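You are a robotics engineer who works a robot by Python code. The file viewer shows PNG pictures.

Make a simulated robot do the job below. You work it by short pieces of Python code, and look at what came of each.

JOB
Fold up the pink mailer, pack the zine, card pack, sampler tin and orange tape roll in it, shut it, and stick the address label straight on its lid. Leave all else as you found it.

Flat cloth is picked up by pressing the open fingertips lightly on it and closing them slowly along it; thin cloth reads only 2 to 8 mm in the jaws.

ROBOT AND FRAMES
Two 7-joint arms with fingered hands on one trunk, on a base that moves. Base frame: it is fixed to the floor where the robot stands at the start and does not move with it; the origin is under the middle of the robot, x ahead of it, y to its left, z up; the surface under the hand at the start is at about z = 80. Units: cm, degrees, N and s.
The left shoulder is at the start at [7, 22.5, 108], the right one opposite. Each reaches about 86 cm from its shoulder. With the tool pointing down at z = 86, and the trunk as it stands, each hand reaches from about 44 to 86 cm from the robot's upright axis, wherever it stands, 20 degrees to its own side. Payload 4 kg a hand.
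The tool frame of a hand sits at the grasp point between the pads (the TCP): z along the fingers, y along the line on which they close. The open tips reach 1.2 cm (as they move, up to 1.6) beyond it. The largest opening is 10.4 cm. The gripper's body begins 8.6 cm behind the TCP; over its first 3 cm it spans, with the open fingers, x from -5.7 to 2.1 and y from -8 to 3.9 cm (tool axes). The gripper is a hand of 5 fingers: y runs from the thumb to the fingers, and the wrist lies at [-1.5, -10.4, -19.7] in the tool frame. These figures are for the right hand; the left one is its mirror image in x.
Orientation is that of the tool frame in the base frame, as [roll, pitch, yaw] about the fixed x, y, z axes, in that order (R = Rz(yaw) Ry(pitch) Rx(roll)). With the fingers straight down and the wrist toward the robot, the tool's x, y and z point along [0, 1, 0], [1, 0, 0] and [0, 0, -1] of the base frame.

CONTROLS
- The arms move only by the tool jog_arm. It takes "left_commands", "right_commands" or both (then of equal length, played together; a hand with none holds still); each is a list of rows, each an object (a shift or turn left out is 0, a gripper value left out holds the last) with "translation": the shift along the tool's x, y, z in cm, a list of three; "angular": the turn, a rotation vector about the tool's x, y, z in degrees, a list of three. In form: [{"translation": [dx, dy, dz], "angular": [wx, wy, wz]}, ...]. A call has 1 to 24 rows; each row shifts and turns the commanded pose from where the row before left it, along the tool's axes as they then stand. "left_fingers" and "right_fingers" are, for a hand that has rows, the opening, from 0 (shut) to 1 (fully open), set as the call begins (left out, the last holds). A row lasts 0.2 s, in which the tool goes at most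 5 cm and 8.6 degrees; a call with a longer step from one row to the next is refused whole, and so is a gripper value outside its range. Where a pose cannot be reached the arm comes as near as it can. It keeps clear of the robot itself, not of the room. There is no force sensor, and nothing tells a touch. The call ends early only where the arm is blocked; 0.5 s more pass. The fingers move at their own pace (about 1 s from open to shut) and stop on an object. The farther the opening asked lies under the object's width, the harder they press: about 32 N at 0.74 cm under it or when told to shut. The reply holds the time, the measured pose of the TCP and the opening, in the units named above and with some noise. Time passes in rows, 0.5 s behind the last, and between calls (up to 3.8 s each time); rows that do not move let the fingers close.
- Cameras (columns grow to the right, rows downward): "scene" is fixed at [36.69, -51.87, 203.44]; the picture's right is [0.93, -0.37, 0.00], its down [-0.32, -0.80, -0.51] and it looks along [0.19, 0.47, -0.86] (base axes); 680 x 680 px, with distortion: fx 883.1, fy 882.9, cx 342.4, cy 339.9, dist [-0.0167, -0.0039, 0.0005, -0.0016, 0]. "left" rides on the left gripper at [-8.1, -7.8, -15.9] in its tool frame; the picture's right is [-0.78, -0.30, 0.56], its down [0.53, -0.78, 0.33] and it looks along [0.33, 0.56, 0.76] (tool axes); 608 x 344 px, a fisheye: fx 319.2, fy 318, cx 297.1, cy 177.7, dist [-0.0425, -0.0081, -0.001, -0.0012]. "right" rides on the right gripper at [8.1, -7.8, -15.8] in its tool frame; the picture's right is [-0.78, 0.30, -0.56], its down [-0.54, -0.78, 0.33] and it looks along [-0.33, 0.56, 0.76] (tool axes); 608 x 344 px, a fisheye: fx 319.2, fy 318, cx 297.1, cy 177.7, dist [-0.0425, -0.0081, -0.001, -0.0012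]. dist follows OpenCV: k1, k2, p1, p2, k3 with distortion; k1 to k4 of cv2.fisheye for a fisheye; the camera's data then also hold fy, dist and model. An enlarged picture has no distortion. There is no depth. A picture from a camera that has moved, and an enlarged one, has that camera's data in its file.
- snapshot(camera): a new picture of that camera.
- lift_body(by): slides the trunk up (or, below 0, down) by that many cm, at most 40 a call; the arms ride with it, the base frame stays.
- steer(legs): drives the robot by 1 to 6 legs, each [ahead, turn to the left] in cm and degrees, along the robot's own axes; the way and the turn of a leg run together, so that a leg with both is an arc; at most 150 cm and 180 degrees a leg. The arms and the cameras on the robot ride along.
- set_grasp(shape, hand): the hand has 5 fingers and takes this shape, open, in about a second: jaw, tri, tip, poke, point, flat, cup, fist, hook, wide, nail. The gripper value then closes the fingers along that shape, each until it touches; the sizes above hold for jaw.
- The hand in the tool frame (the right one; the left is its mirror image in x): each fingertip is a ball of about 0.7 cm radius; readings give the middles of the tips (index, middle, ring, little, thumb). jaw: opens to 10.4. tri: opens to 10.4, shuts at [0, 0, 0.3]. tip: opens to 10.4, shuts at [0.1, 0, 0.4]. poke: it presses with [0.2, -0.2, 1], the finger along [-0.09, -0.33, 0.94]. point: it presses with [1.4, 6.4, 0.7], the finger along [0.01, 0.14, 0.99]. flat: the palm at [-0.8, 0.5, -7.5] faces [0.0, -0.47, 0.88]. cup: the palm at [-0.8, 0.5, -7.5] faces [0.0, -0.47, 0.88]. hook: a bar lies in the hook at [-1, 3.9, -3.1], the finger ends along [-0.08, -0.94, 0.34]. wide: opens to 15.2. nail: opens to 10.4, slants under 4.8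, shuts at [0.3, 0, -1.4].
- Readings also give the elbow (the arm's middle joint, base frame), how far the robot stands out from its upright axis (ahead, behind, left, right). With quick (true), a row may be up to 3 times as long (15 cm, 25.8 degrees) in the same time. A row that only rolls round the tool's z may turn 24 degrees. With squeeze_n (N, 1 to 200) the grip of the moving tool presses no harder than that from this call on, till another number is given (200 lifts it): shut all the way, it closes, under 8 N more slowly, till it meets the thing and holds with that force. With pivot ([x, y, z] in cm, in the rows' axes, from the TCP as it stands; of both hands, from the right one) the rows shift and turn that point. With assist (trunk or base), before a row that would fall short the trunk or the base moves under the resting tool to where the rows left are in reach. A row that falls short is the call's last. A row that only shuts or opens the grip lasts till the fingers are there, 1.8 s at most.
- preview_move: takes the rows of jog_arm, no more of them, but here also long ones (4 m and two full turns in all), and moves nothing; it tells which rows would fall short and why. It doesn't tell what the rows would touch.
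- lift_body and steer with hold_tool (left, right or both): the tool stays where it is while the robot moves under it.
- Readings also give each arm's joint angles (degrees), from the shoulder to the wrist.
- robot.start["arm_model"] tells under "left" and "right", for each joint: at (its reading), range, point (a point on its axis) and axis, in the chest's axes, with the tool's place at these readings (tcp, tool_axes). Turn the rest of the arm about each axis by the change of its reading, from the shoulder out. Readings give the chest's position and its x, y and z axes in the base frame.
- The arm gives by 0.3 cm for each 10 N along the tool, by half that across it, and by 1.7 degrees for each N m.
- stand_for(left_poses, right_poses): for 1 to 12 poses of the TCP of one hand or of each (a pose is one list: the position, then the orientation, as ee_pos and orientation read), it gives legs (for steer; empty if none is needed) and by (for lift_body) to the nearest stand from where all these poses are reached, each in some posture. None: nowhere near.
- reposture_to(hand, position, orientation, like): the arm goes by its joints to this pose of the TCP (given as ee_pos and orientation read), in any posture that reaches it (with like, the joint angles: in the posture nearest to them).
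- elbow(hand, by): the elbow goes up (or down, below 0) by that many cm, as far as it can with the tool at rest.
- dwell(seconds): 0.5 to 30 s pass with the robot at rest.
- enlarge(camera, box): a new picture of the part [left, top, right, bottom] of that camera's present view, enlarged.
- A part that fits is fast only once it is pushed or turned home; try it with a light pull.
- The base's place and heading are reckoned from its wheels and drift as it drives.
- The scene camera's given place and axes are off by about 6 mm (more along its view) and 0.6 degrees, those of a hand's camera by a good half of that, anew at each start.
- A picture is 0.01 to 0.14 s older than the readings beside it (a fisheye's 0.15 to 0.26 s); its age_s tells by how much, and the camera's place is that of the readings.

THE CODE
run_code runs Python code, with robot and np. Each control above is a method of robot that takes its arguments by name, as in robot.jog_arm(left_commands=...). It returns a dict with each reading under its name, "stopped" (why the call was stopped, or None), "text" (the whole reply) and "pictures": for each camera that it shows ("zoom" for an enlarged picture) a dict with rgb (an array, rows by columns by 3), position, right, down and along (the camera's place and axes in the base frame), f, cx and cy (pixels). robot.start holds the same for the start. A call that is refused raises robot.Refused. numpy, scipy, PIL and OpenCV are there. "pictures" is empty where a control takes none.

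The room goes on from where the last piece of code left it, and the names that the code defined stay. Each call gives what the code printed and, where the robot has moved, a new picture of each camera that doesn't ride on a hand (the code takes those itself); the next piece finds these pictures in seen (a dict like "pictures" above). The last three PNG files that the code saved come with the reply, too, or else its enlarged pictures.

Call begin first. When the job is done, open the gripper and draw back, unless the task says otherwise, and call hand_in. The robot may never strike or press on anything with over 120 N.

Request:
begin()

```text
The code runs in /workdir/runs/start0.
time: 0.0
left_ee_pos: [43.22, 43.18, 105.4]
left_orientation: [-180.0, 0.0, 90.0]
left_width: 10.34
left_shape: jaw
left_fingertips: [[-0.51, 5.77, 0.37], [1.0, 5.86, 0.42], [2.83, 5.97, 0.03], [4.31, 5.75, -1.91], [-0.03, -5.94, 0.12]]
left_joint angles: [34.3, 80.8, 5.9, 114.5, 82.9, -96.7, 23.4]
left_elbow: [11.41, 55.2, 104.87]
right_ee_pos: [51.55, -8.4, 108.54]
right_orientation: [180.0, 0.1, 90.0]
right_width: 10.36
right_shape: jaw
right_fingertips: [[0.58, 5.78, 0.29], [-1.12, 5.96, 0.43], [-2.81, 5.86, 0.05], [-4.29, 5.68, -1.95], [0.02, -5.9, 0.16]]
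right_joint angles: [101.5, 29.7, -66.1, 106.0, -108.9, 105.5, -111.0]
right_elbow: [35.83, -37.44, 114.68]
trunk travel left (down, up): [-57.5, 36.5]
robot x, y, heading: [-0.38, -0.42, 0.2]
stands out: [59.3, 27.0, 62.1, 44.5]
chest position: [0.05, 0.07, 107.94]
chest axes: [[1.0, 0.0, -0.0002], [0.0, 1.0, -0.0001], [0.0002, 0.0001, 1.0]]
at 0 s; pictures: scene
```

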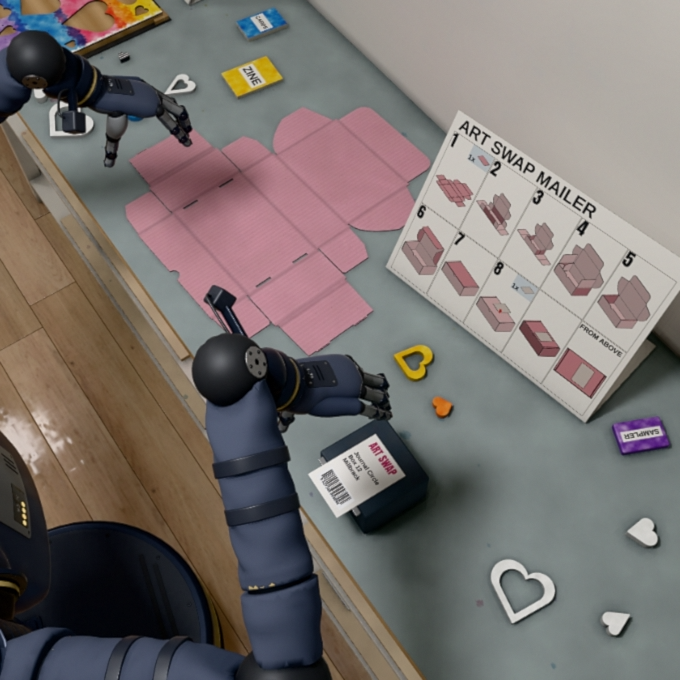

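```python
from PIL import Image
def save(p,name): Image.fromarray(p['rgb']).save(name)
r=robot.enlarge(camera='scene',box=[380,100,680,430]); save(r['pictures']['zoom'],'a.png'); print(r['text'])
r=robot.enlarge(camera='scene',box=[110,80,450,380]); save(r['pictures']['zoom'],'b.png')
print(robot.start['arm_model'])
print({k:v for k,v in r['pictures']['zoom'].items() if k!='rgb'}, r['pictures']['zoom']['rgb'].shape)
```

```text
2.05 times; it has an f, cx and cy of its own
{'left': {'at': [34.33, 80.82, 5.88, 114.49, 82.93, -96.65, 23.4], 'range': [[-66.0, 170.0], [-23.0, 147.0], [-147.0, 147.0], [2.0, 144.0], [-164.0, 164.0], [-115.0, 115.0], [-172.0, 172.0]], 'point': [[6.98, 15.48, 0.01], [6.98, 22.48, 0.01], [7.87, 32.26, -1.29], [11.48, 55.1, -3.04], [18.81, 52.99, 3.61], [32.69, 44.68, 17.13], [36.0, 44.68, 12.74]], 'axis': [[0.0, -1.0, -0.0001], [0.8257, -0.0001, 0.5641], [-0.09, -0.9872, 0.1315], [0.6385, -0.1585, -0.7531], [-0.6583, 0.3944, -0.6412], [-0.317, -0.9178, -0.239], [-0.6019, -0.0001, 0.7986]], 'slides': [False, False, False, False, False, False, False], 'tcp': [43.13, 43.18, -2.59], 'tool_axes': [[-0.0001, 1.0, 0.0], [1.0, 0.0001, 0.0001], [0.0001, 0.0, -1.0]]}, 'right': {'at': [101.49, 29.73, -66.07, 105.98, -108.92, 105.49, -111.02], 'range': [[-66.0, 170.0], [-23.0, 147.0], [-147.0, 147.0], [2.0, 144.0], [-164.0, 164.0], [-115.0, 115.0], [-172.0, 172.0]], 'point': [[6.98, -15.52, 0.01], [6.98, -22.52, 0.0], [15.41, -27.43, 1.72], [35.79, -37.29, 6.69], [38.77, -28.89, 11.47], [41.19, -9.93, 20.36], [44.51, -9.93, 15.96]], 'axis': [[0.0, -1.0, -0.0001], [0.1993, 0.0001, -0.9799], [0.8509, -0.496, 0.173], [-0.3793, -0.3523, 0.8556], [0.1151, 0.8995, 0.4214], [-0.7455, 0.3586, -0.5618], [0.6019, 0.0002, -0.7986]], 'slides': [False, False, False, False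, False, False, False], 'tcp': [51.64, -8.42, 0.63], 'tool_axes': [[-0.0002, 1.0, 0.0001], [1.0, 0.0002, 0.0001], [0.0001, 0.0001, -1.0]]}}
{'position': array([ 36.69, -51.87, 203.44]), 'right': array([ 0.9301, -0.3673,  0.    ]), 'down': array([-0.3165, -0.8014, -0.5075]), 'along': array([ 0.1864,  0.472 , -0.8616]), 'f': 1762.3, 'cx': 464.3, 'cy': 559.9, 'age_s': 0.088} (680, 680, 3)
at 0 s; pictures: a.png, b.png
```

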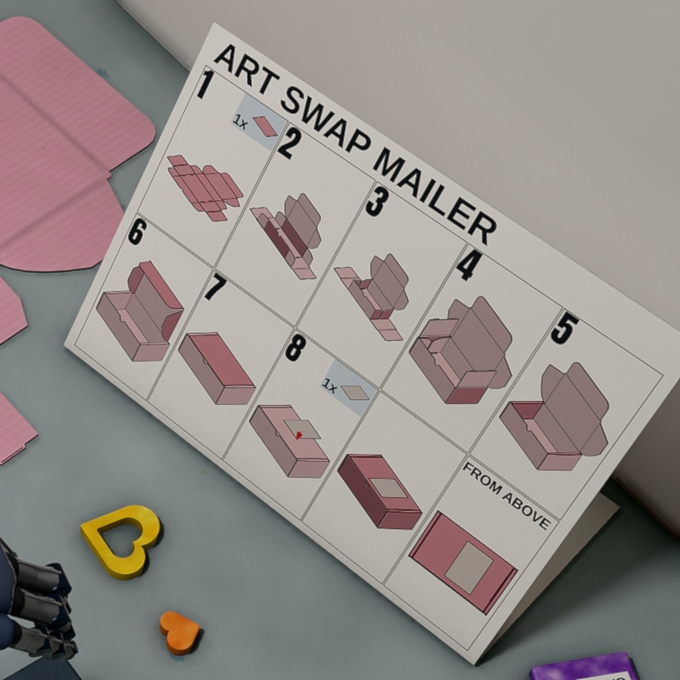

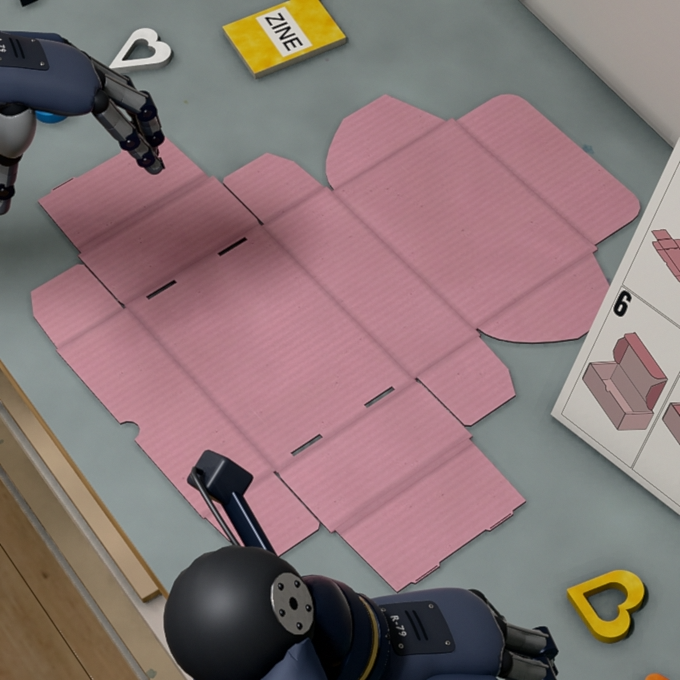

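```python
r=robot.enlarge(camera='scene',box=[425,150,555,280]); save(r['pictures']['zoom'],'a.png')
r=robot.enlarge(camera='scene',box=[535,215,665,345]); save(r['pictures']['zoom'],'b.png')
r=robot.enlarge(camera='scene',box=[395,210,525,340]); save(r['pictures']['zoom'],'c.png')
```

```text
at 0 s; pictures: a.png, b.png, c.png
```

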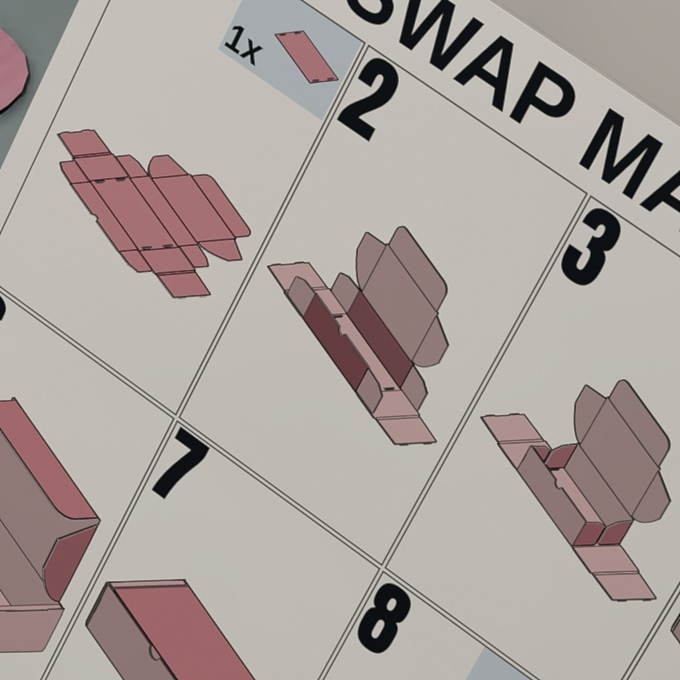

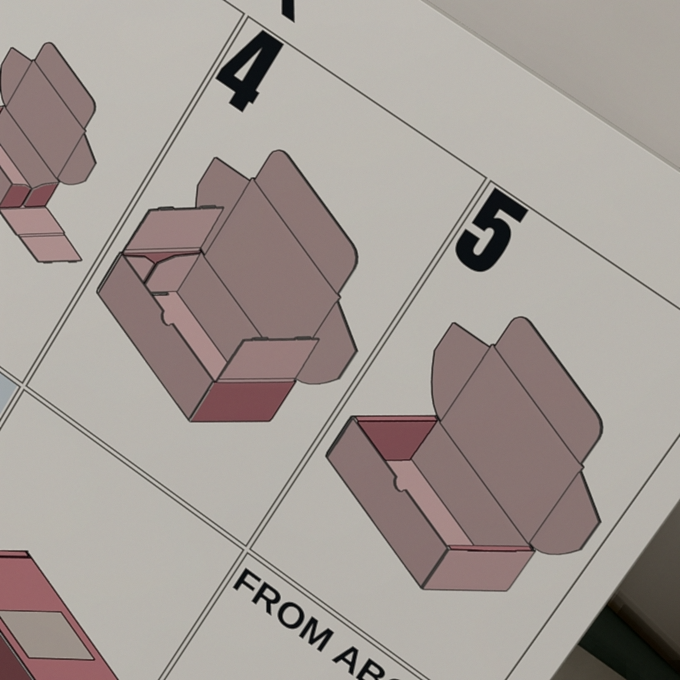

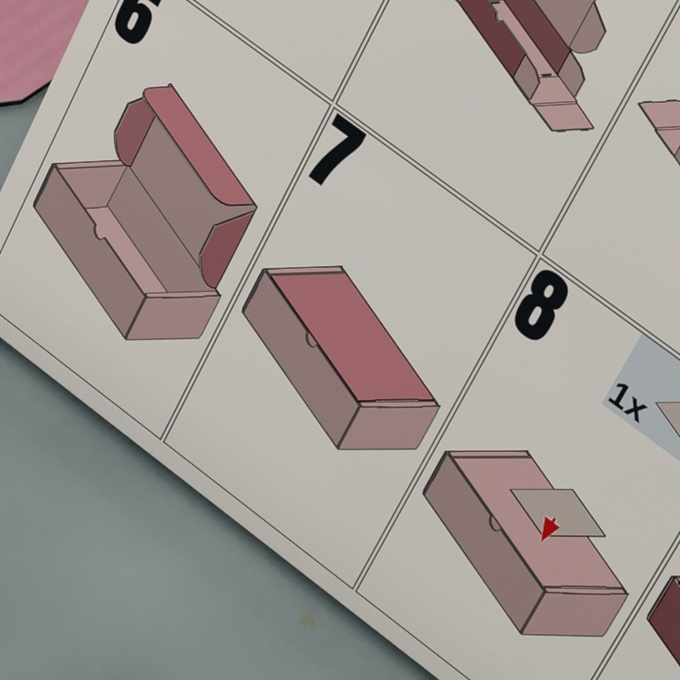

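```python
r=robot.enlarge(camera='scene',box=[480,280,620,420]); save(r['pictures']['zoom'],'a.png')
r=robot.snapshot(camera='left'); save(r['pictures']['left'],'b.png')
r=robot.snapshot(camera='right'); save(r['pictures']['right'],'c.png')
print({k:v for k,v in r['pictures']['right'].items() if k!='rgb'})
print(r.keys())
```

```text
{'position': array([ 43.88,  -0.36, 124.44]), 'right': array([ 0.2954, -0.7763,  0.5569]), 'down': array([-0.7771, -0.5343, -0.3326]), 'along': array([ 0.5557, -0.3345, -0.7612]), 'f': 319.2, 'cx': 297.1, 'cy': 177.7, 'fy': 318.0, 'dist': array([-0.0425, -0.0081, -0.001 , -0.0012]), 'model': 'fisheye', 'age_s': 0.236}
dict_keys(['stopped', 'text', 'taken', 'pictures'])
at 0 s; pictures: a.png, b.png, c.png
```

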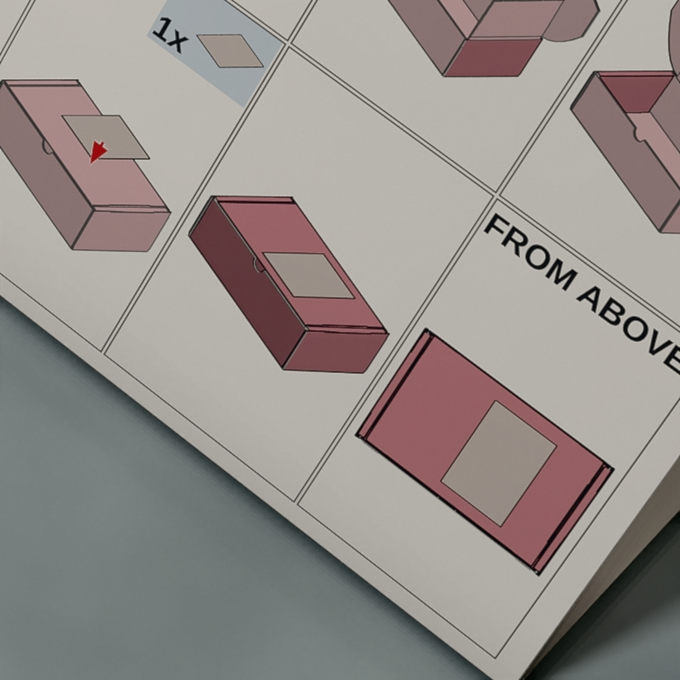

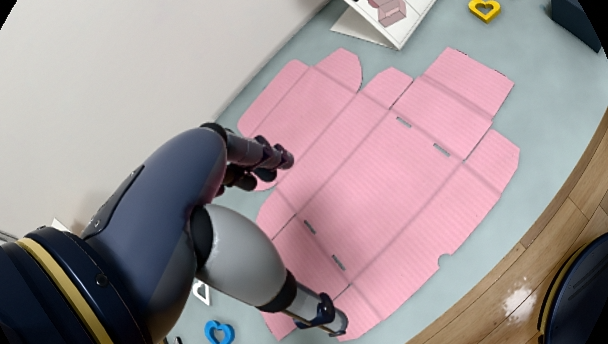

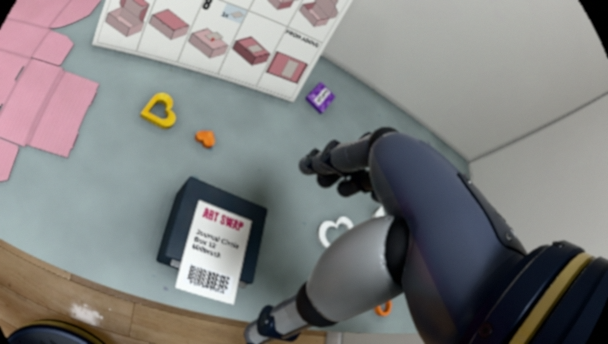

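```python
import cv2
from scipy.spatial.transform import Rotation as Rot
def ray(p,u,v):
    f=p['f']; fy=p.get('fy',f)
    K=np.array([[f,0,p['cx']],[0,fy,p['cy']],[0,0,1.]])
    pt=np.array([[[u,v]]],float)
    if 'dist' in p and p['dist'] is not None:
        if p.get('model')=='fisheye': n=cv2.fisheye.undistortPoints(pt,K,np.array(p['dist'],float))[0,0]
        else: n=cv2.undistortPoints(pt,K,np.array(p['dist'],float))[0,0]
    else: n=[(u-p['cx'])/f,(v-p['cy'])/fy]
    d=np.array(p['right'])*n[0]+np.array(p['down'])*n[1]+np.array(p['along'])
    return np.array(p['position'],float),d/np.linalg.norm(d)
def onz(p,u,v,z=80.):
    o,d=ray(p,u,v); return o+d*(z-o[2])/d[2]
def proj(p,P):
    P=np.atleast_2d(np.array(P,float))-p['position']
    c=np.stack([P@p['right'],P@p['down'],P@p['along']],1)
    f=p['f']; fy=p.get('fy',f)
    K=np.array([[f,0,p['cx']],[0,fy,p['cy']],[0,0,1.]])
    if 'dist' in p and p['dist'] is not None:
        if p.get('model')=='fisheye': return cv2.fisheye.projectPoints(c[None],np.zeros(3),np.zeros(3),K,np.array(p['dist'],float))[0][0]
        return cv2.projectPoints(c,np.zeros(3),np.zeros(3),K,np.array(p['dist'],float))[0][:,0]
    return np.stack([c[:,0]/c[:,2]*f+p['cx'],c[:,1]/c[:,2]*fy+p['cy']],1)
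def tri(obs):
    A=np.zeros((3,3));b=np.zeros(3);rs=[]
    for p,u,v in obs:
        o,d=ray(p,u,v);M=np.eye(3)-np.outer(d,d);A+=M;b+=M@o;rs.append((o,M))
    X=np.linalg.solve(A,b)
    return X,[round(float(np.linalg.norm(M@(X-o))),2) for o,M in rs]
def ortho(p,x0,x1,y0,y1,z=80.,s=12,grid=5):
    # image: up = +x, left = +y
    H=int((x1-x0)*s);W=int((y1-y0)*s)
    xs=x1-(np.arange(H)+.5)/s; ys=y1-(np.arange(W)+.5)/s
    X,Y=np.meshgrid(xs,ys,indexing='ij')
    uv=proj(p,np.stack([X.ravel(),Y.ravel(),np.full(X.size,z)],1)).reshape(H,W,2).astype(np.float32)
    im=cv2.remap(p['rgb'],uv[...,0],uv[...,1],cv2.INTER_CUBIC).copy()
    if grid:
        ov=im.copy()
        for x in np.arange(np.ceil(x0/grid)*grid,x1,grid):
            r=int((x1-x)*s);cv2.line(ov,(0,r),(W,r),(0,255,255),1);cv2.putText(im,'%g'%x,(2,r-2),0,0.4,(255,255,0),1);cv2.putText(ov,'%g'%x,(2,r-2),0,0.4,(255,255,0),1)
        for y in np.arange(np.ceil(y0/grid)*grid,y1,grid):
            c=int((y1-y)*s);cv2.line(ov,(c,0),(c,H),(0,255,255),1);cv2.putText(im,'%g'%y,(c+2,12),0,0.4,(255,255,0),1);cv2.putText(ov,'%g'%y,(c+2,12),0,0.4,(255,255,0),1)
        im=cv2.addWeighted(im,0.7,ov,0.3,0)
    return im
def sv(im,name): Image.fromarray(im).save(name)
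def zoom(box,cam='scene',name=None):
    p=robot.enlarge(camera=cam,box=[int(b) for b in box])['pictures']['zoom']
    if name: save(p,name)
    return p
def snap(cam,name=None):
    p=robot.snapshot(camera=cam)['pictures'][cam]
    if name: save(p,name)
    return p
S0=snap('scene'); L0=snap('left'); R0=snap('right')
Z0=zoom([110,80,450,380])
sv(ortho(Z0,35,95,-5,60,s=14),'a.png')
sv(ortho(L0,35,95,-5,60,s=14),'b.png')
sv(ortho(S0,20,105,-70,100,s=7,grid=10),'c.png')
```

```text
at 0 s; pictures: a.png, b.png, c.png
```

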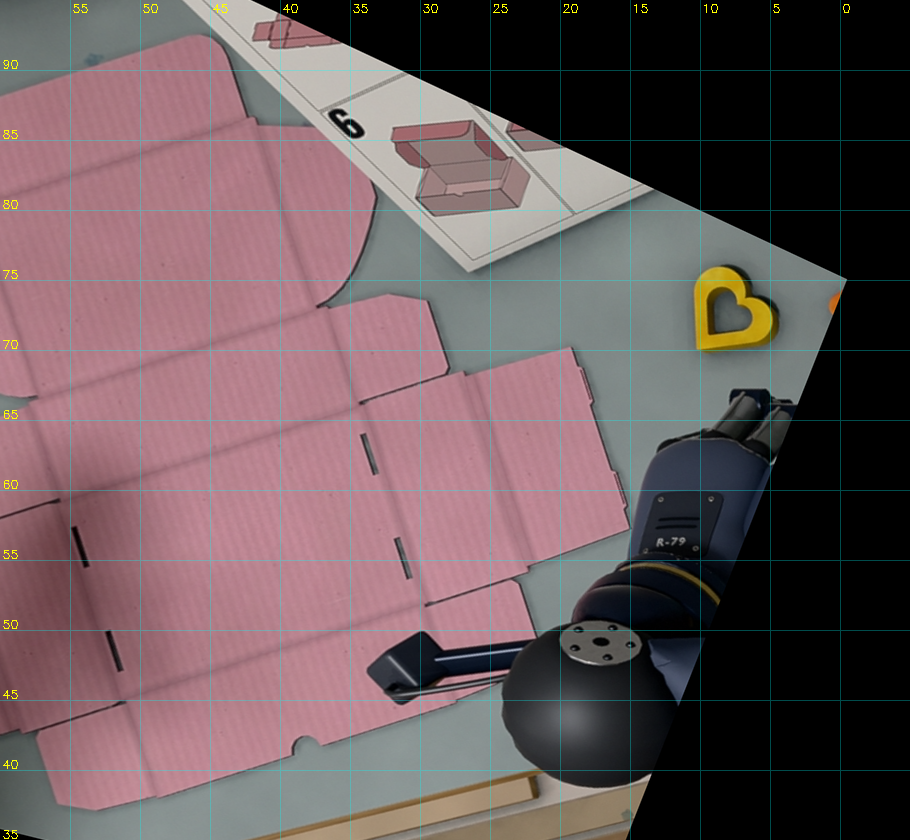

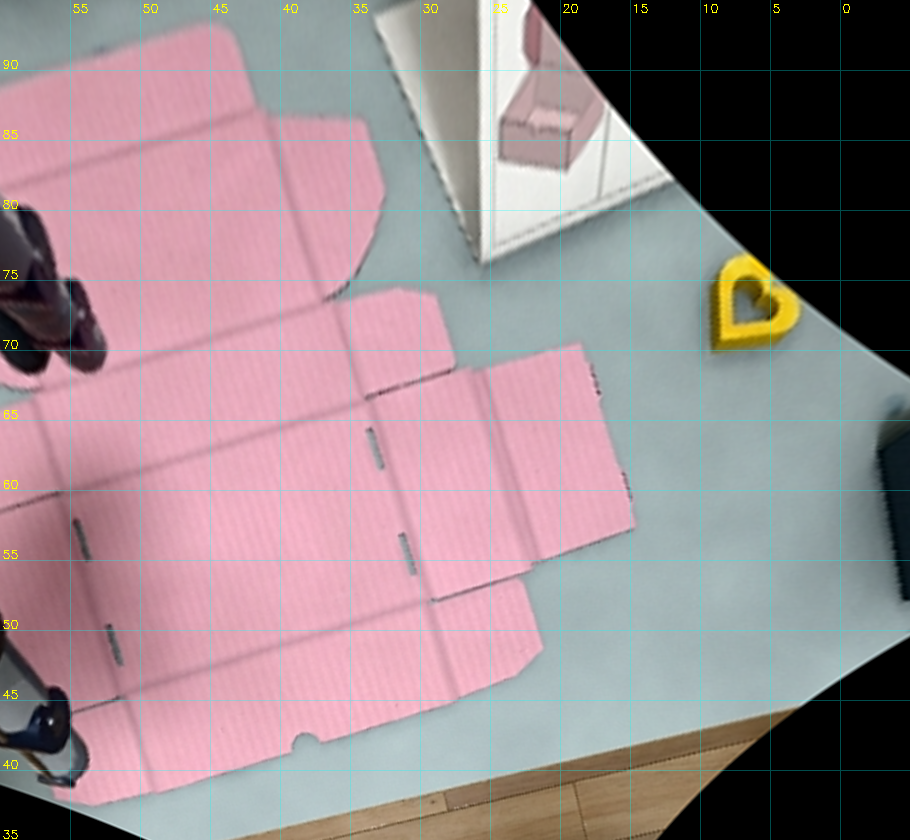

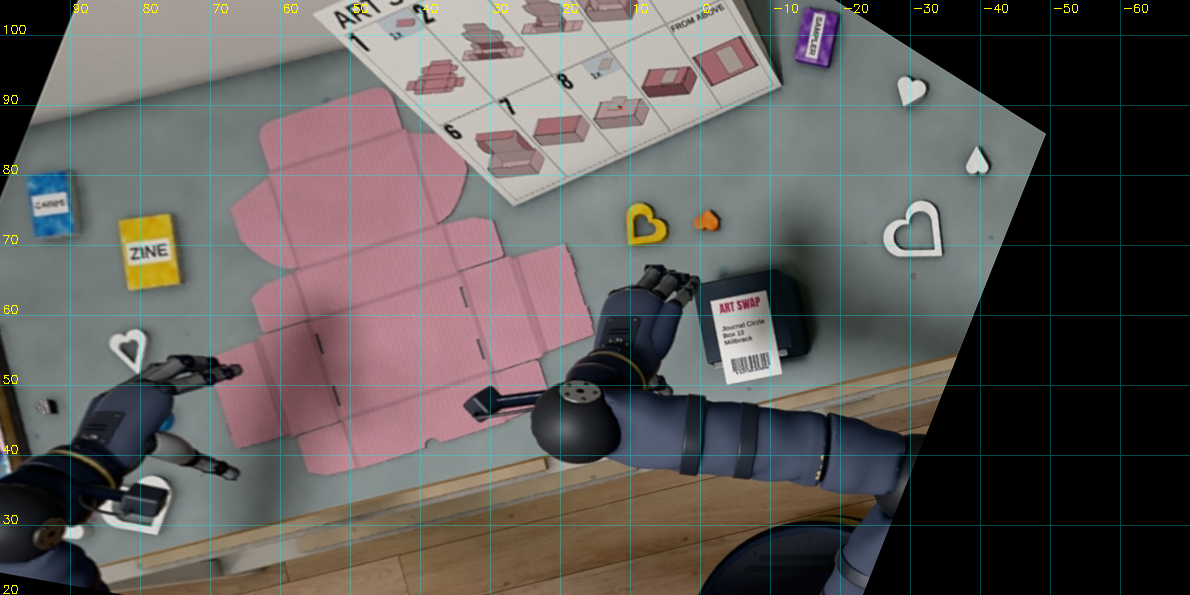

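```python
p=zoom([320,250,450,344],'right','a.png')
print(onz(R0,383,308,81))
p=zoom([0,0,300,170],'scene','b.png')
p=zoom([290,400,440,550],'scene','c.png')
```

```text
[ 60.88973692 -47.301322    81.        ]
at 0 s; pictures: a.png, b.png, c.png
```

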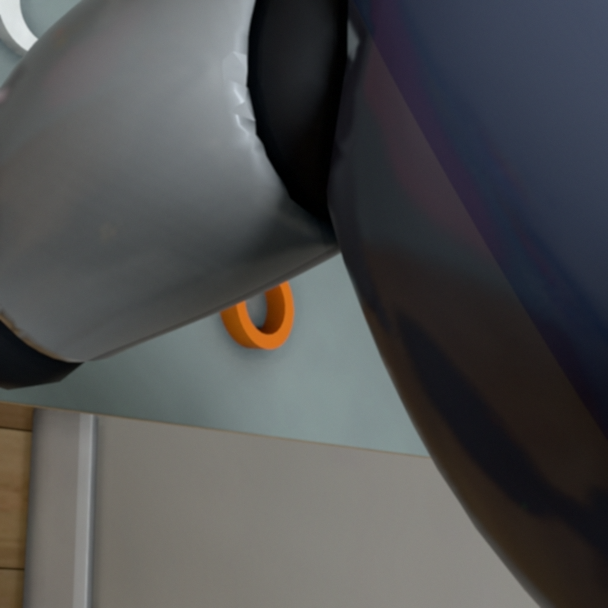

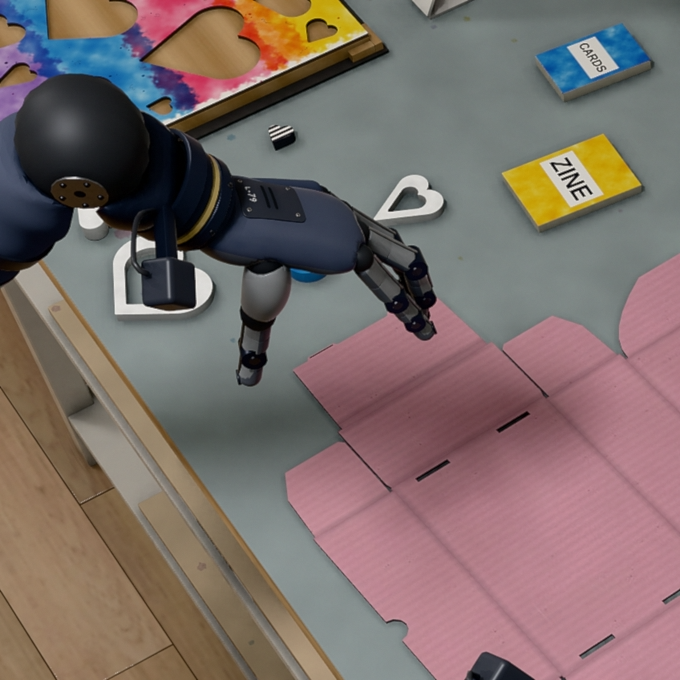

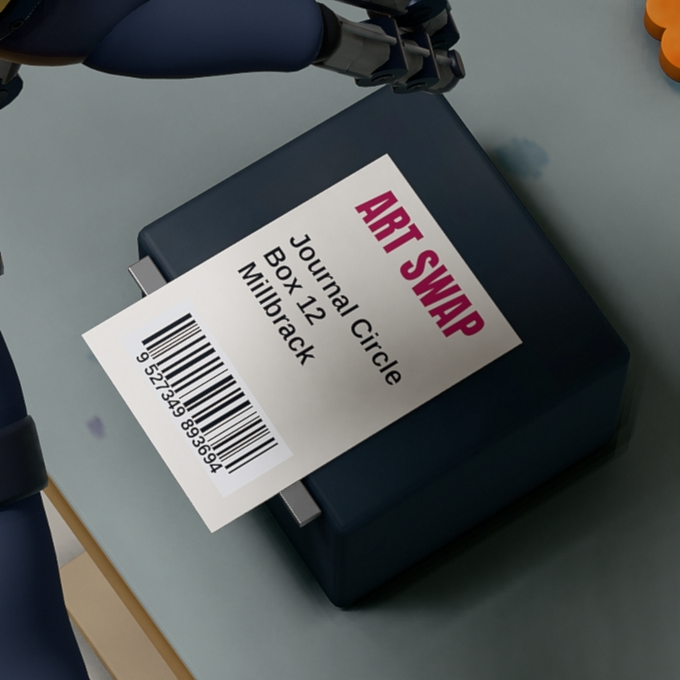

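```python
p=zoom([265,250,380,365],'scene','a.png')
r=robot.set_grasp(shape='nail',hand='left'); print(r['text'])
r=robot.jog_arm(left_commands=[{}]*5,left_fingers=0.45); print(r['text'])
print({k:v for k,v in r.items() if k not in('pictures','text')}); print(r['pictures'].keys())
p=zoom([85,75,205,195],'scene','b.png')
p=zoom([200,120,400,320],'left','c.png')
```

```text
time: 0.9
left_ee_pos: [43.22, 43.18, 105.4]
left_orientation: [-180.0, 0.0, 90.0]
left_width: 10.32
left_shape: nail
left_fingertips: [[-0.08, 5.76, 0.28], [0.86, -0.38, -4.15], [2.45, -0.74, -5.14], [3.7, -0.76, -5.53], [-0.03, -5.94, 0.12]]
left_joint angles: [34.3, 80.8, 5.9, 114.5, 82.9, -96.7, 23.4]
left_elbow: [11.41, 55.2, 104.87]
right_ee_pos: [51.55, -8.4, 108.54]
right_orientation: [180.0, 0.1, 90.0]
right_width: 10.36
right_shape: jaw
right_fingertips: [[0.58, 5.78, 0.29], [-1.12, 5.96, 0.43], [-2.81, 5.86, 0.05], [-4.29, 5.68, -1.95], [0.02, -5.9, 0.16]]
right_joint angles: [101.5, 29.7, -66.1, 106.0, -108.9, 105.5, -111.0]
right_elbow: [35.83, -37.44, 114.68]
trunk travel left (down, up): [-57.5, 36.5]
robot x, y, heading: [-0.38, -0.42, 0.2]
stands out: [59.3, 27.0, 62.1, 44.5]
chest position: [0.04, 0.06, 107.94]
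chest axes: [[1.0, 0.0, -0.0001], [0.0, 1.0, -0.0001], [0.0001, 0.0001, 1.0]]
time: 3.0
left_ee_pos: [43.22, 43.18, 105.4]
left_orientation: [-180.0, 0.0, 90.0]
left_width: 4.59
left_shape: nail
left_fingertips: [[-0.13, 2.96, -1.37], [0.9, -0.43, -4.75], [2.54, -0.69, -5.61], [3.74, -0.79, -6.23], [-0.09, -3.05, -1.54]]
left_joint angles: [34.3, 80.8, 5.9, 114.5, 82.9, -96.7, 23.4]
left_elbow: [11.41, 55.2, 104.87]
right_ee_pos: [51.55, -8.4, 108.54]
right_orientation: [180.0, 0.1, 90.0]
right_width: 10.36
right_shape: jaw
right_fingertips: [[0.58, 5.78, 0.29], [-1.12, 5.96, 0.43], [-2.81, 5.86, 0.05], [-4.29, 5.68, -1.95], [0.02, -5.9, 0.16]]
right_joint angles: [101.5, 29.7, -66.1, 106.0, -108.9, 105.5, -111.0]
right_elbow: [35.83, -37.44, 114.68]
left joints allow a turn about the tool's z of: [90.0, -40.0]
trunk travel left (down, up): [-57.5, 36.5]
robot x, y, heading: [-0.38, -0.42, 0.2]
stands out: [59.3, 27.0, 62.1, 44.5]
chest position: [0.05, 0.07, 107.94]
chest axes: [[1.0, 0.0, -0.0001], [0.0, 1.0, -0.0001], [0.0001, 0.0001, 1.0]]
{'stopped': None, 'time': 3.0, 'left_ee_pos': [43.22, 43.18, 105.4], 'left_orientation': [-180.0, 0.0, 90.0], 'left_width': 4.59, 'left_shape': 'nail', 'left_fingertips': [[-0.13, 2.96, -1.37], [0.9, -0.43, -4.75], [2.54, -0.69, -5.61], [3.74, -0.79, -6.23], [-0.09, -3.05, -1.54]], 'left_joint angles': [34.3, 80.8, 5.9, 114.5, 82.9, -96.7, 23.4], 'left_elbow': [11.41, 55.2, 104.87], 'right_ee_pos': [51.55, -8.4, 108.54], 'right_orientation': [180.0, 0.1, 90.0], 'right_width': 10.36, 'right_shape': 'jaw', 'right_fingertips': [[0.58, 5.78, 0.29], [-1.12, 5.96, 0.43], [-2.81, 5.86, 0.05], [-4.29, 5.68, -1.95], [0.02, -5.9, 0.16]], 'right_joint angles': [101.5, 29.7, -66.1, 106.0, -108.9, 105.5, -111.0], 'right_elbow': [35.83, -37.44,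 114.68], "left joints allow a turn about the tool's z of": [90.0, -40.0], 'trunk travel left (down, up)': [-57.5, 36.5], 'robot x, y, heading': [-0.38, -0.42, 0.2], 'stands out': [59.3, 27.0, 62.1, 44.5], 'chest position': [0.05, 0.07, 107.94], 'chest axes': [[1.0, 0.0, -0.0001], [0.0, 1.0, -0.0001], [0.0001, 0.0001, 1.0]]}
dict_keys([])
at 3 s; pictures: scene, a.png, b.png, c.png
```

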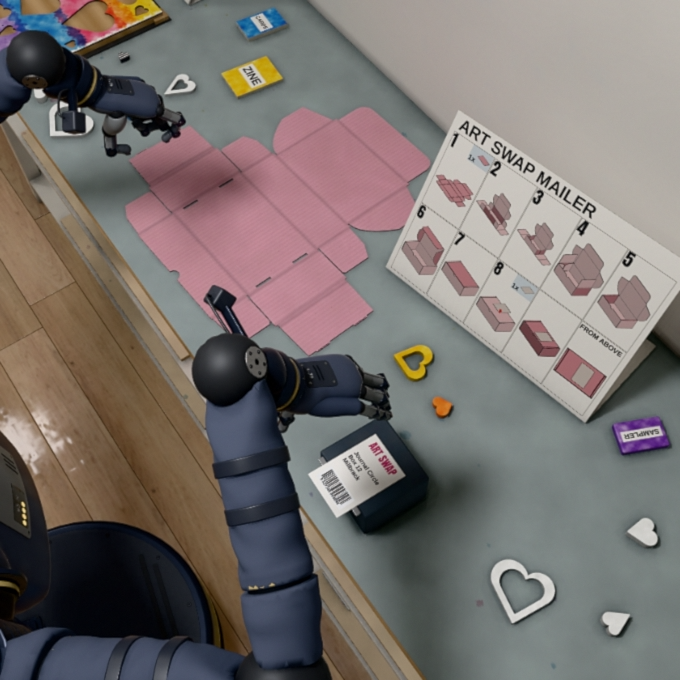

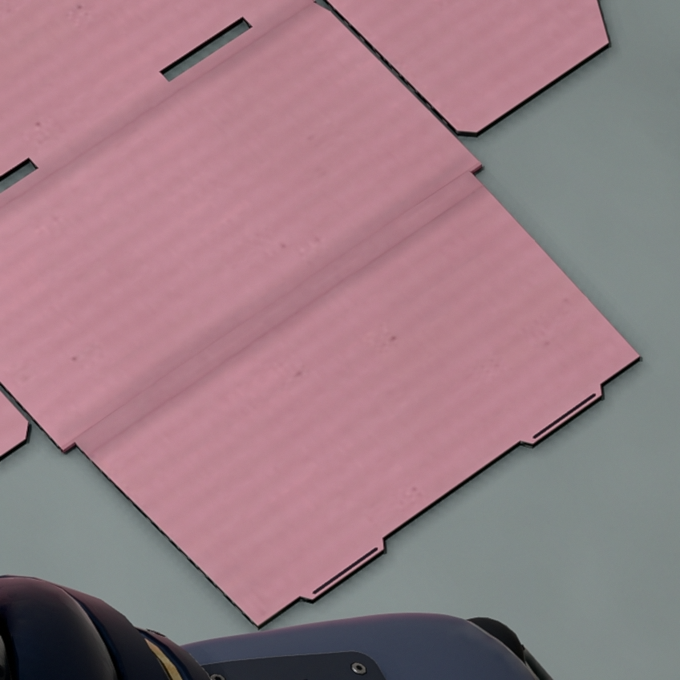

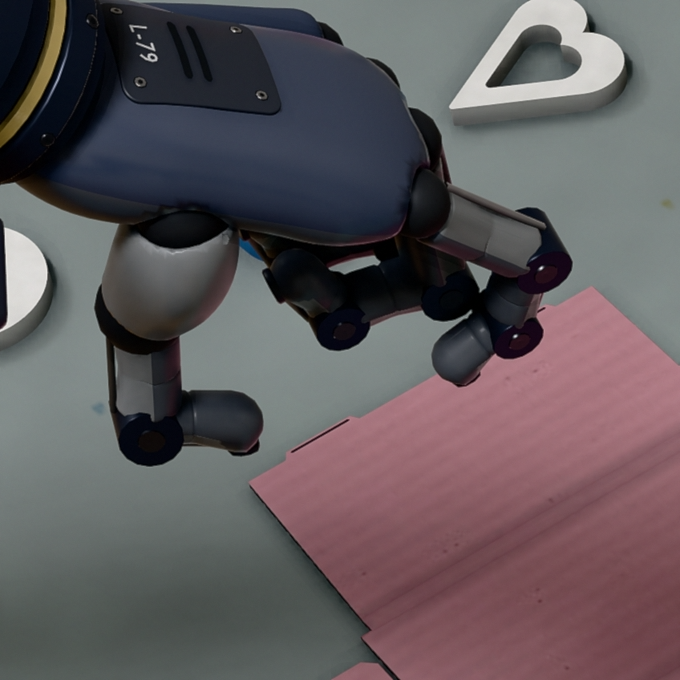

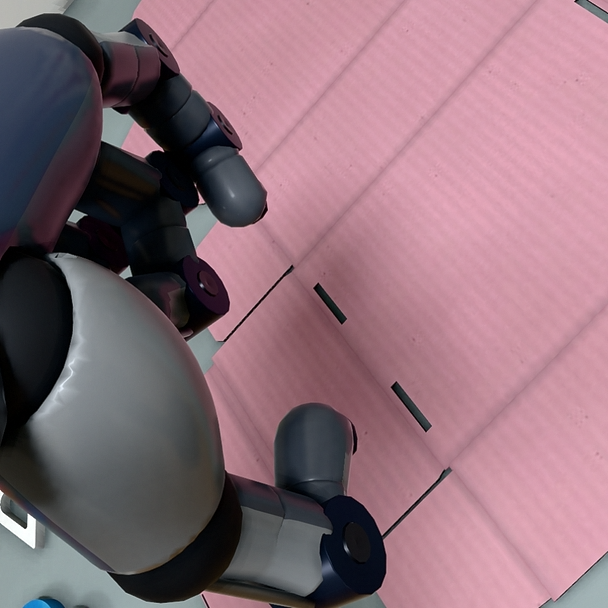

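```python
ST={'r':None}
CMD={}
def Rm(o): return Rot.from_euler('xyz',o,degrees=True).as_matrix()
def eul(R): return Rot.from_matrix(R).as_euler('xyz',degrees=True)
def upd(r):
    ST['r']=r
    if r.get('stopped'): print('STOPPED:',r['stopped'])
    return r
def meas(h):
    r=ST['r']; return np.array(r[h+'_ee_pos'],float),Rm(r[h+'_orientation'])
def sync(*hs):
    for h in (hs or ('left','right')): CMD[h]=meas(h)
def tips(h):
    p,R=meas(h); return p+np.array(ST['r'][h+'_fingertips'])@R.T
upd(r); sync()
r=upd(robot.lift_body(by=8))
r=upd(robot.steer(legs=[[0,90],[25.5,0],[0,-72.6]])); print(r['text']); sync()
```

```text
time: 13.5
left_ee_pos: [29.36, 78.99, 113.38]
left_orientation: [-179.9, 0.1, 106.5]
left_width: 4.59
left_shape: nail
left_fingertips: [[-0.13, 2.96, -1.37], [0.9, -0.43, -4.75], [2.54, -0.69, -5.61], [3.74, -0.79, -6.23], [-0.09, -3.05, -1.54]]
left_joint angles: [33.9, 81.1, 6.0, 114.6, 83.1, -96.3, 23.5]
left_elbow: [-4.64, 81.03, 113.08]
right_ee_pos: [52.21, 32.02, 116.59]
right_orientation: [-180.0, 0.0, 106.5]
right_width: 10.36
right_shape: jaw
right_fingertips: [[0.58, 5.78, 0.29], [-1.12, 5.96, 0.43], [-2.81, 5.86, 0.05], [-4.29, 5.68, -1.95], [0.02, -5.9, 0.16]]
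right_joint angles: [101.5, 29.8, -66.2, 106.0, -108.9, 105.4, -111.0]
right_elbow: [45.19, -0.43, 122.57]
trunk travel left (down, up): [-65.5, 28.5]
robot x, y, heading: [0.42, 25.21, 16.7]
stands out: [59.3, 27.0, 62.1, 44.5]
chest position: [0.28, 25.33, 116.02]
chest axes: [[0.9587, 0.2846, 0.0], [-0.2846, 0.9587, -0.0005], [-0.0001, 0.0005, 1.0]]
at 13 s; pictures: scene
```

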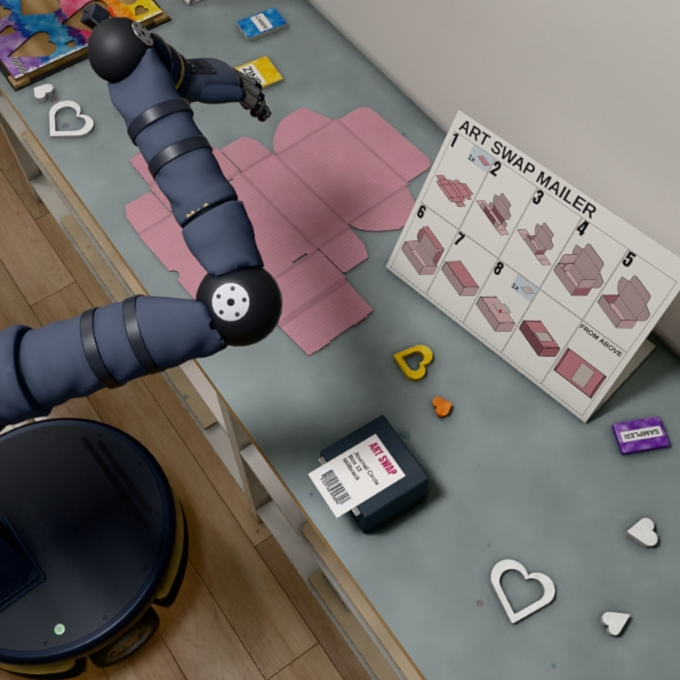

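```python
from scipy.optimize import least_squares
AM=robot.start['arm_model']
def fk(h,q,full=False):
    m=AM[h]; R=np.eye(3); t=np.zeros(3); pts=[]
    for i in range(7):
        a=np.array(m['axis'][i]);a=a/np.linalg.norm(a);c=np.array(m['point'][i])
        pts.append(R@c+t)
        Ri=Rot.from_rotvec(a*np.radians(q[i]-m['at'][i])).as_matrix()
        t=t+R@(c-Ri@c); R=R@Ri
    p=R@np.array(m['tcp'])+t; Rt=R@np.array(m['tool_axes']).T
    cp=np.array(ST['r']['chest position']); cR=np.array(ST['r']['chest axes']).T
    if full: return cp+cR@p,cR@Rt,[cp+cR@x for x in pts]
    return cp+cR@p,cR@Rt
def ik(h,p,R,q0=None,w=0.002):
    rg=np.array(AM[h]['range'])
    if q0 is None: q0=np.array(ST['r'][h+'_joint angles'])
    q0=np.clip(q0,rg[:,0]+2.1,rg[:,1]-2.1)
    def f(q):
        pp,RR=fk(h,q); return np.r_[pp-p,Rot.from_matrix(R.T@RR).as_rotvec()*30,w*(q-q0)]
    s=least_squares(f,q0,bounds=(rg[:,0]+2,rg[:,1]-2))
    return s.x,np.linalg.norm(s.fun[:6])
for h in('left','right'):
    p,R=fk(h,ST['r'][h+'_joint angles']); print(p,eul(R))
def Rz(a): return Rot.from_euler('z',a,degrees=True).as_matrix()
def Rx(a): return Rot.from_euler('x',a,degrees=True).as_matrix()
def Ry(a): return Rot.from_euler('y',a,degrees=True).as_matrix()
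RD=Rm([180,0,90])
BOX={'o':np.array([55.6,42.7,80.]),'a':17.4}
def W(u,v=None,z=None):
    if v is None: u,v,z=u
    return BOX['o']+Rz(BOX['a'])@np.array([u,v,z],float)
def Bx(P): return (np.array(P)-BOX['o'])@Rz(BOX['a'])
def OR(yaw=0,pitch=0,roll=0):
    # yaw: heading of tool y in the box frame; pitch>0: finger side (+y) goes down; roll about heading
    return Rz(BOX['a']+yaw)@Rx(roll)@Ry(pitch)@RD
def interp(a,b,s):
    return a[0]+(b[0]-a[0])*s, a[1]@Rot.from_rotvec(Rot.from_matrix(a[1].T@b[1]).as_rotvec()*s).as_matrix()
def nsteps(a,b,v,w):
    return max(1,int(np.ceil(max(np.linalg.norm(b[0]-a[0])/v,np.degrees(Rot.from_matrix(a[1].T@b[1]).magnitude())/w)-1e-6)))
def row(a,b): return {'translation':[float(x) for x in a[1].T@(b[0]-a[0])],'angular':[float(x) for x in Rot.from_matrix(a[1].T@b[1]).as_rotvec(degrees=True)]}
def move(left=None,right=None,v=3.,w=7.,lf=None,rf=None,hold=0,**kw):
    T={h:(x if isinstance(x,list) else [x]) for h,x in(('left',left),('right',right)) if x is not None}
    n=max(len(x) for x in T.values())
    for h in T: T[h]=T[h]+[T[h][-1]]*(n-len(T[h]))
    seq={h:[CMD[h]] for h in T}
    for i in range(n):
        k=max(nsteps(seq[h][-1],T[h][i],v,w) for h in T)
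        for h in T:
            a=seq[h][-1]; seq[h]+=[interp(a,T[h][i],(j+1)/k) for j in range(k)]
    for h in T: seq[h]+=[seq[h][-1]]*hold
    N=len(seq[h])-1
    for s in range(0,N,24):
        args=dict(kw)
        for h in T: args[h+'_commands']=[row(seq[h][j],seq[h][j+1]) for j in range(s,min(N,s+24))]
        if s==0:
            if lf is not None: args['left_fingers']=float(lf)
            if rf is not None: args['right_fingers']=float(rf)
        r=upd(robot.jog_arm(**args))
        for h in T: CMD[h]=seq[h][min(N,s+24)]
        if r['stopped']:
            sync(*T); return False
    for h in T:
        p,R=meas(h); e=np.linalg.norm(p-CMD[h][0]); ea=np.degrees(Rot.from_matrix(R.T@CMD[h][1]).magnitude())
        if e>0.4 or ea>1.5: print(h,'off by',np.round(Rz(-BOX['a'])@(p-CMD[h][0]),2),round(ea,1))
    return True
def grip(h,val,n=1,**kw):
    r=upd(robot.jog_arm(**{h+'_commands':[{}]*n,h+'_fingers':float(val)},**kw)); return r[h+'_width']
def shape(h,s): return upd(robot.set_grasp(shape=s,hand=h))
def repost(h,p,R,like=None):
    a=dict(hand=h,position=[float(x) for x in p],orientation=[float(x) for x in eul(R)])
    if like is not None: a['like']=[float(x) for x in like]
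    r=upd(robot.reposture_to(**a)); sync(h); return r
def stat(*hs):
    for h in (hs or ('left','right')):
        p,R=meas(h); Rb=Rz(-BOX['a'])@R
        print(h,ST['r'][h+'_shape'],'w',ST['r'][h+'_width'],'tcp',np.round(Bx(p),2),'y',np.round(Rb[:,1],2),'z',np.round(Rb[:,2],2),'q',ST['r'][h+'_joint angles'],'elb',np.round(Bx(ST['r'][h+'_elbow']),0))
        t=Bx(tips(h)); print('   idx',np.round(t[0],2),'mid',np.round(t[1],2),'thb',np.round(t[4],2))
np.set_printoptions(suppress=True,precision=2,linewidth=160)
stat()
for h,s in(('left',1),('right',-1)):
  for yaw in (0,-30,-60,-90):
    q,e=ik(h,W(-3,s*15,10),OR(s*yaw),q0=np.array([40,45,0,90,s*80,-s*70,s*30]))
    print(h,yaw,np.round(q),round(e,2),Bx(fk(h,q,True)[2][3]))
```

```text
[ 29.34365908  78.95385011 113.34031146] [-1.79963973e+02  2.12979558e-02  1.06516964e+02]
[ 52.2102211   31.93119841 116.59081233] [-1.79971154e+02  4.58912015e-02  1.06514551e+02]
left nail w 4.59 tcp [-14.19  42.48  33.38] y [ 1.   -0.02 -0.  ] z [-0. -0. -1.] q [33.9, 81.1, 6.0, 114.6, 83.1, -96.3, 23.5] elb [-46.  55.  33.]
   idx [-11.23  42.3   34.75] mid [-14.59  43.39  38.13] thb [-17.24  42.44  34.93]
right jaw w 10.36 tcp [-6.43 -9.18 36.59] y [ 1.   -0.02 -0.  ] z [-0.  0. -1.] q [101.5, 29.8, -66.2, 106.0, -108.9, 105.4, -111.0] elb [-23. -38.  43.]
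   idx [-0.64 -8.69 36.3 ] mid [ -0.49 -10.39  36.16] thb [-12.33  -9.06  36.43]
left 0 [ 41.  32. -40. 114.  27. -96.  46.] 0.0 [-30.32  38.31  15.41]
left -30 [ 41.  37. -36. 110.  47. -81.  16.] 0.0 [-31.54  41.12  16.64]
left -60 [ 43.  37. -33. 100.  69. -81. -20.] 0.0 [-30.51  40.84  17.44]
left -90 [ 49.  30. -32.  86.  81. -94. -53.] 0.0 [-27.55  37.75  18.08]
right 0 [  60.   40.  -65.  113. -142.   85. -118.] 0.0 [-28.43 -43.03  23.68]
right -30 [  55.   44.  -56.  109. -126.   71. -156.] 0.0 [-30.69 -44.74  22.67]
right -60 [  35.   -3.    5.   98. -150.  112.  132.] 0.0 [-30.8  -21.41  10.17]
right -90 [  46.   22.  -24.   84. -108.  101.  124.] 0.0 [-27.85 -34.49  16.01]
at 13 s; pictures: none, as the robot has not moved
```

```python
LIKE=[41,37,-36,110,47,-81,16]
repost('right',W(-8,-22,28),OR(10),LIKE)
repost('left',W(-8,22,28),OR(-10),LIKE)
stat()
CAL=[]
def calshot(*hs):
    for h in hs or ('left','right'):
        p=snap(h); p['pose']=meas(h); p['h']=h; CAL.append(p)
upd(robot.dwell(seconds=0.5)); calshot()
save(CAL[0],'a.png'); save(CAL[1],'b.png')
```

```text
left nail w 4.59 tcp [-7.99 21.9  27.96] y [ 0.99 -0.17 -0.  ] z [-0.  0. -1.] q [70.8, 54.6, -43.0, 121.5, 67.2, -97.9, 44.6] elb [-31.  48.  31.]
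   idx [-5.09 21.26 29.32] mid [-8.24 22.86 32.71] thb [-11.    22.34  29.51]
right jaw w 10.36 tcp [ -7.99 -21.92  27.97] y [0.98 0.18 0.01] z [ 0.01 -0.   -1.  ] q [73.0, 52.6, -46.2, 120.6, 66.7, -96.5, 44.9] elb [-31. -48.  31.]
   idx [ -2.4  -20.34  27.71] mid [ -1.93 -21.98  27.57] thb [-13.8  -22.94  27.78]
at 21 s; pictures: scene, a.png, b.png
```

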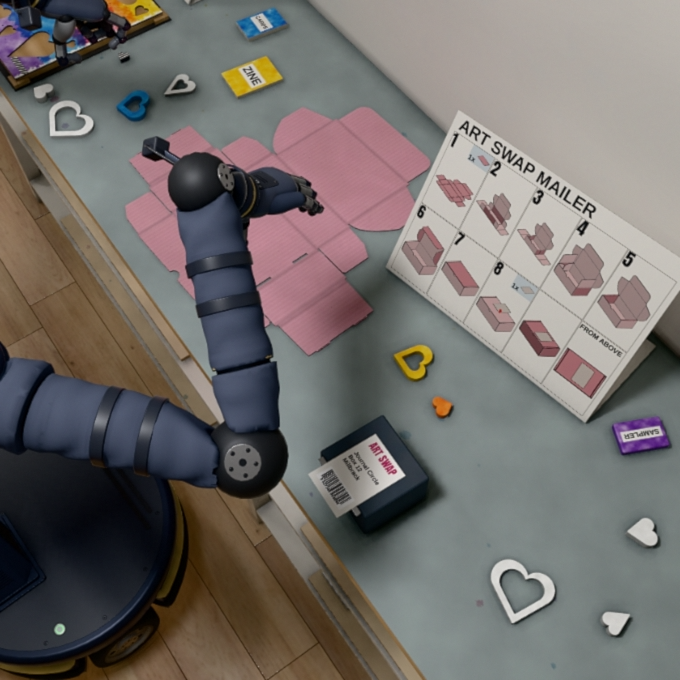

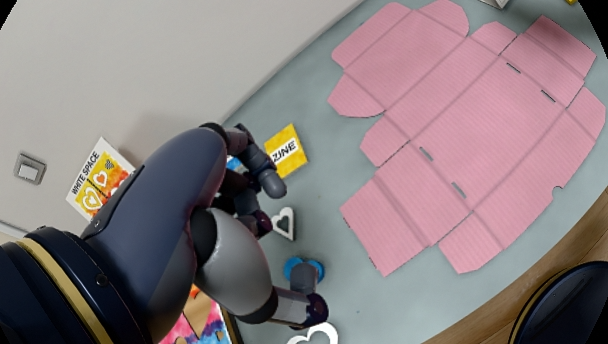

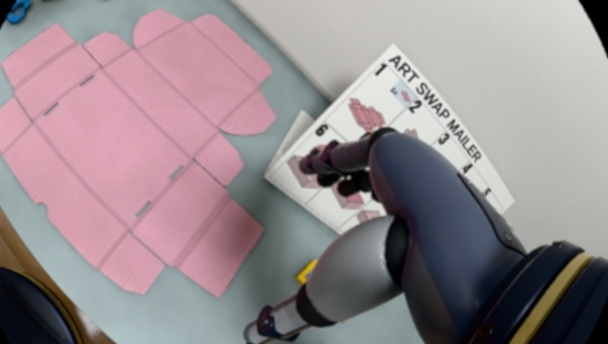

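```python
def mir(u,v,z,yaw,pitch,roll):
    return (W(u,v,z),OR(-yaw,pitch,roll)),(W(u,-v,z),OR(yaw,pitch,-roll))
for a in [(-4,22,14,20,0,0),(2,22,18,45,-10,0),(-8,20,12,10,-20,0),(-6,24,20,35,-15,15)]:
    l,r_=mir(*a)
    ok=move(left=l,right=r_,v=4,w=8,hold=2); calshot()
stat()
sv(np.vstack([np.hstack([CAL[i]['rgb'],CAL[i+1]['rgb']]) for i in (2,4,6,8)]),'a.png')
move(right=(W(-12,-45,25),OR(10)),v=4,w=8)
Z1=zoom([110,80,450,380],name='b.png')
```

```text
left nail w 4.58 tcp [-5.97 24.28 19.85] y [ 0.75 -0.61  0.25] z [ 0.36  0.06 -0.93] q [49.8, 71.8, -44.3, 127.9, 57.7, -55.6, 14.7] elb [-41.  53.  29.]
   idx [-4.31 22.28 21.83] mid [-7.49 24.96 24.41] thb [-8.87 25.98 20.51]
right jaw w 10.36 tcp [ -5.97 -24.17  20.23] y [0.75 0.61 0.25] z [ 0.35 -0.05 -0.93] q [52.4, 68.2, -46.0, 126.5, 58.1, -57.4, 13.7] elb [-40. -53.  29.]
   idx [ -1.84 -20.2   21.24] mid [ -0.71 -21.44  21.59] thb [-10.37 -27.77  18.62]
at 29 s; pictures: scene, a.png, b.png
```

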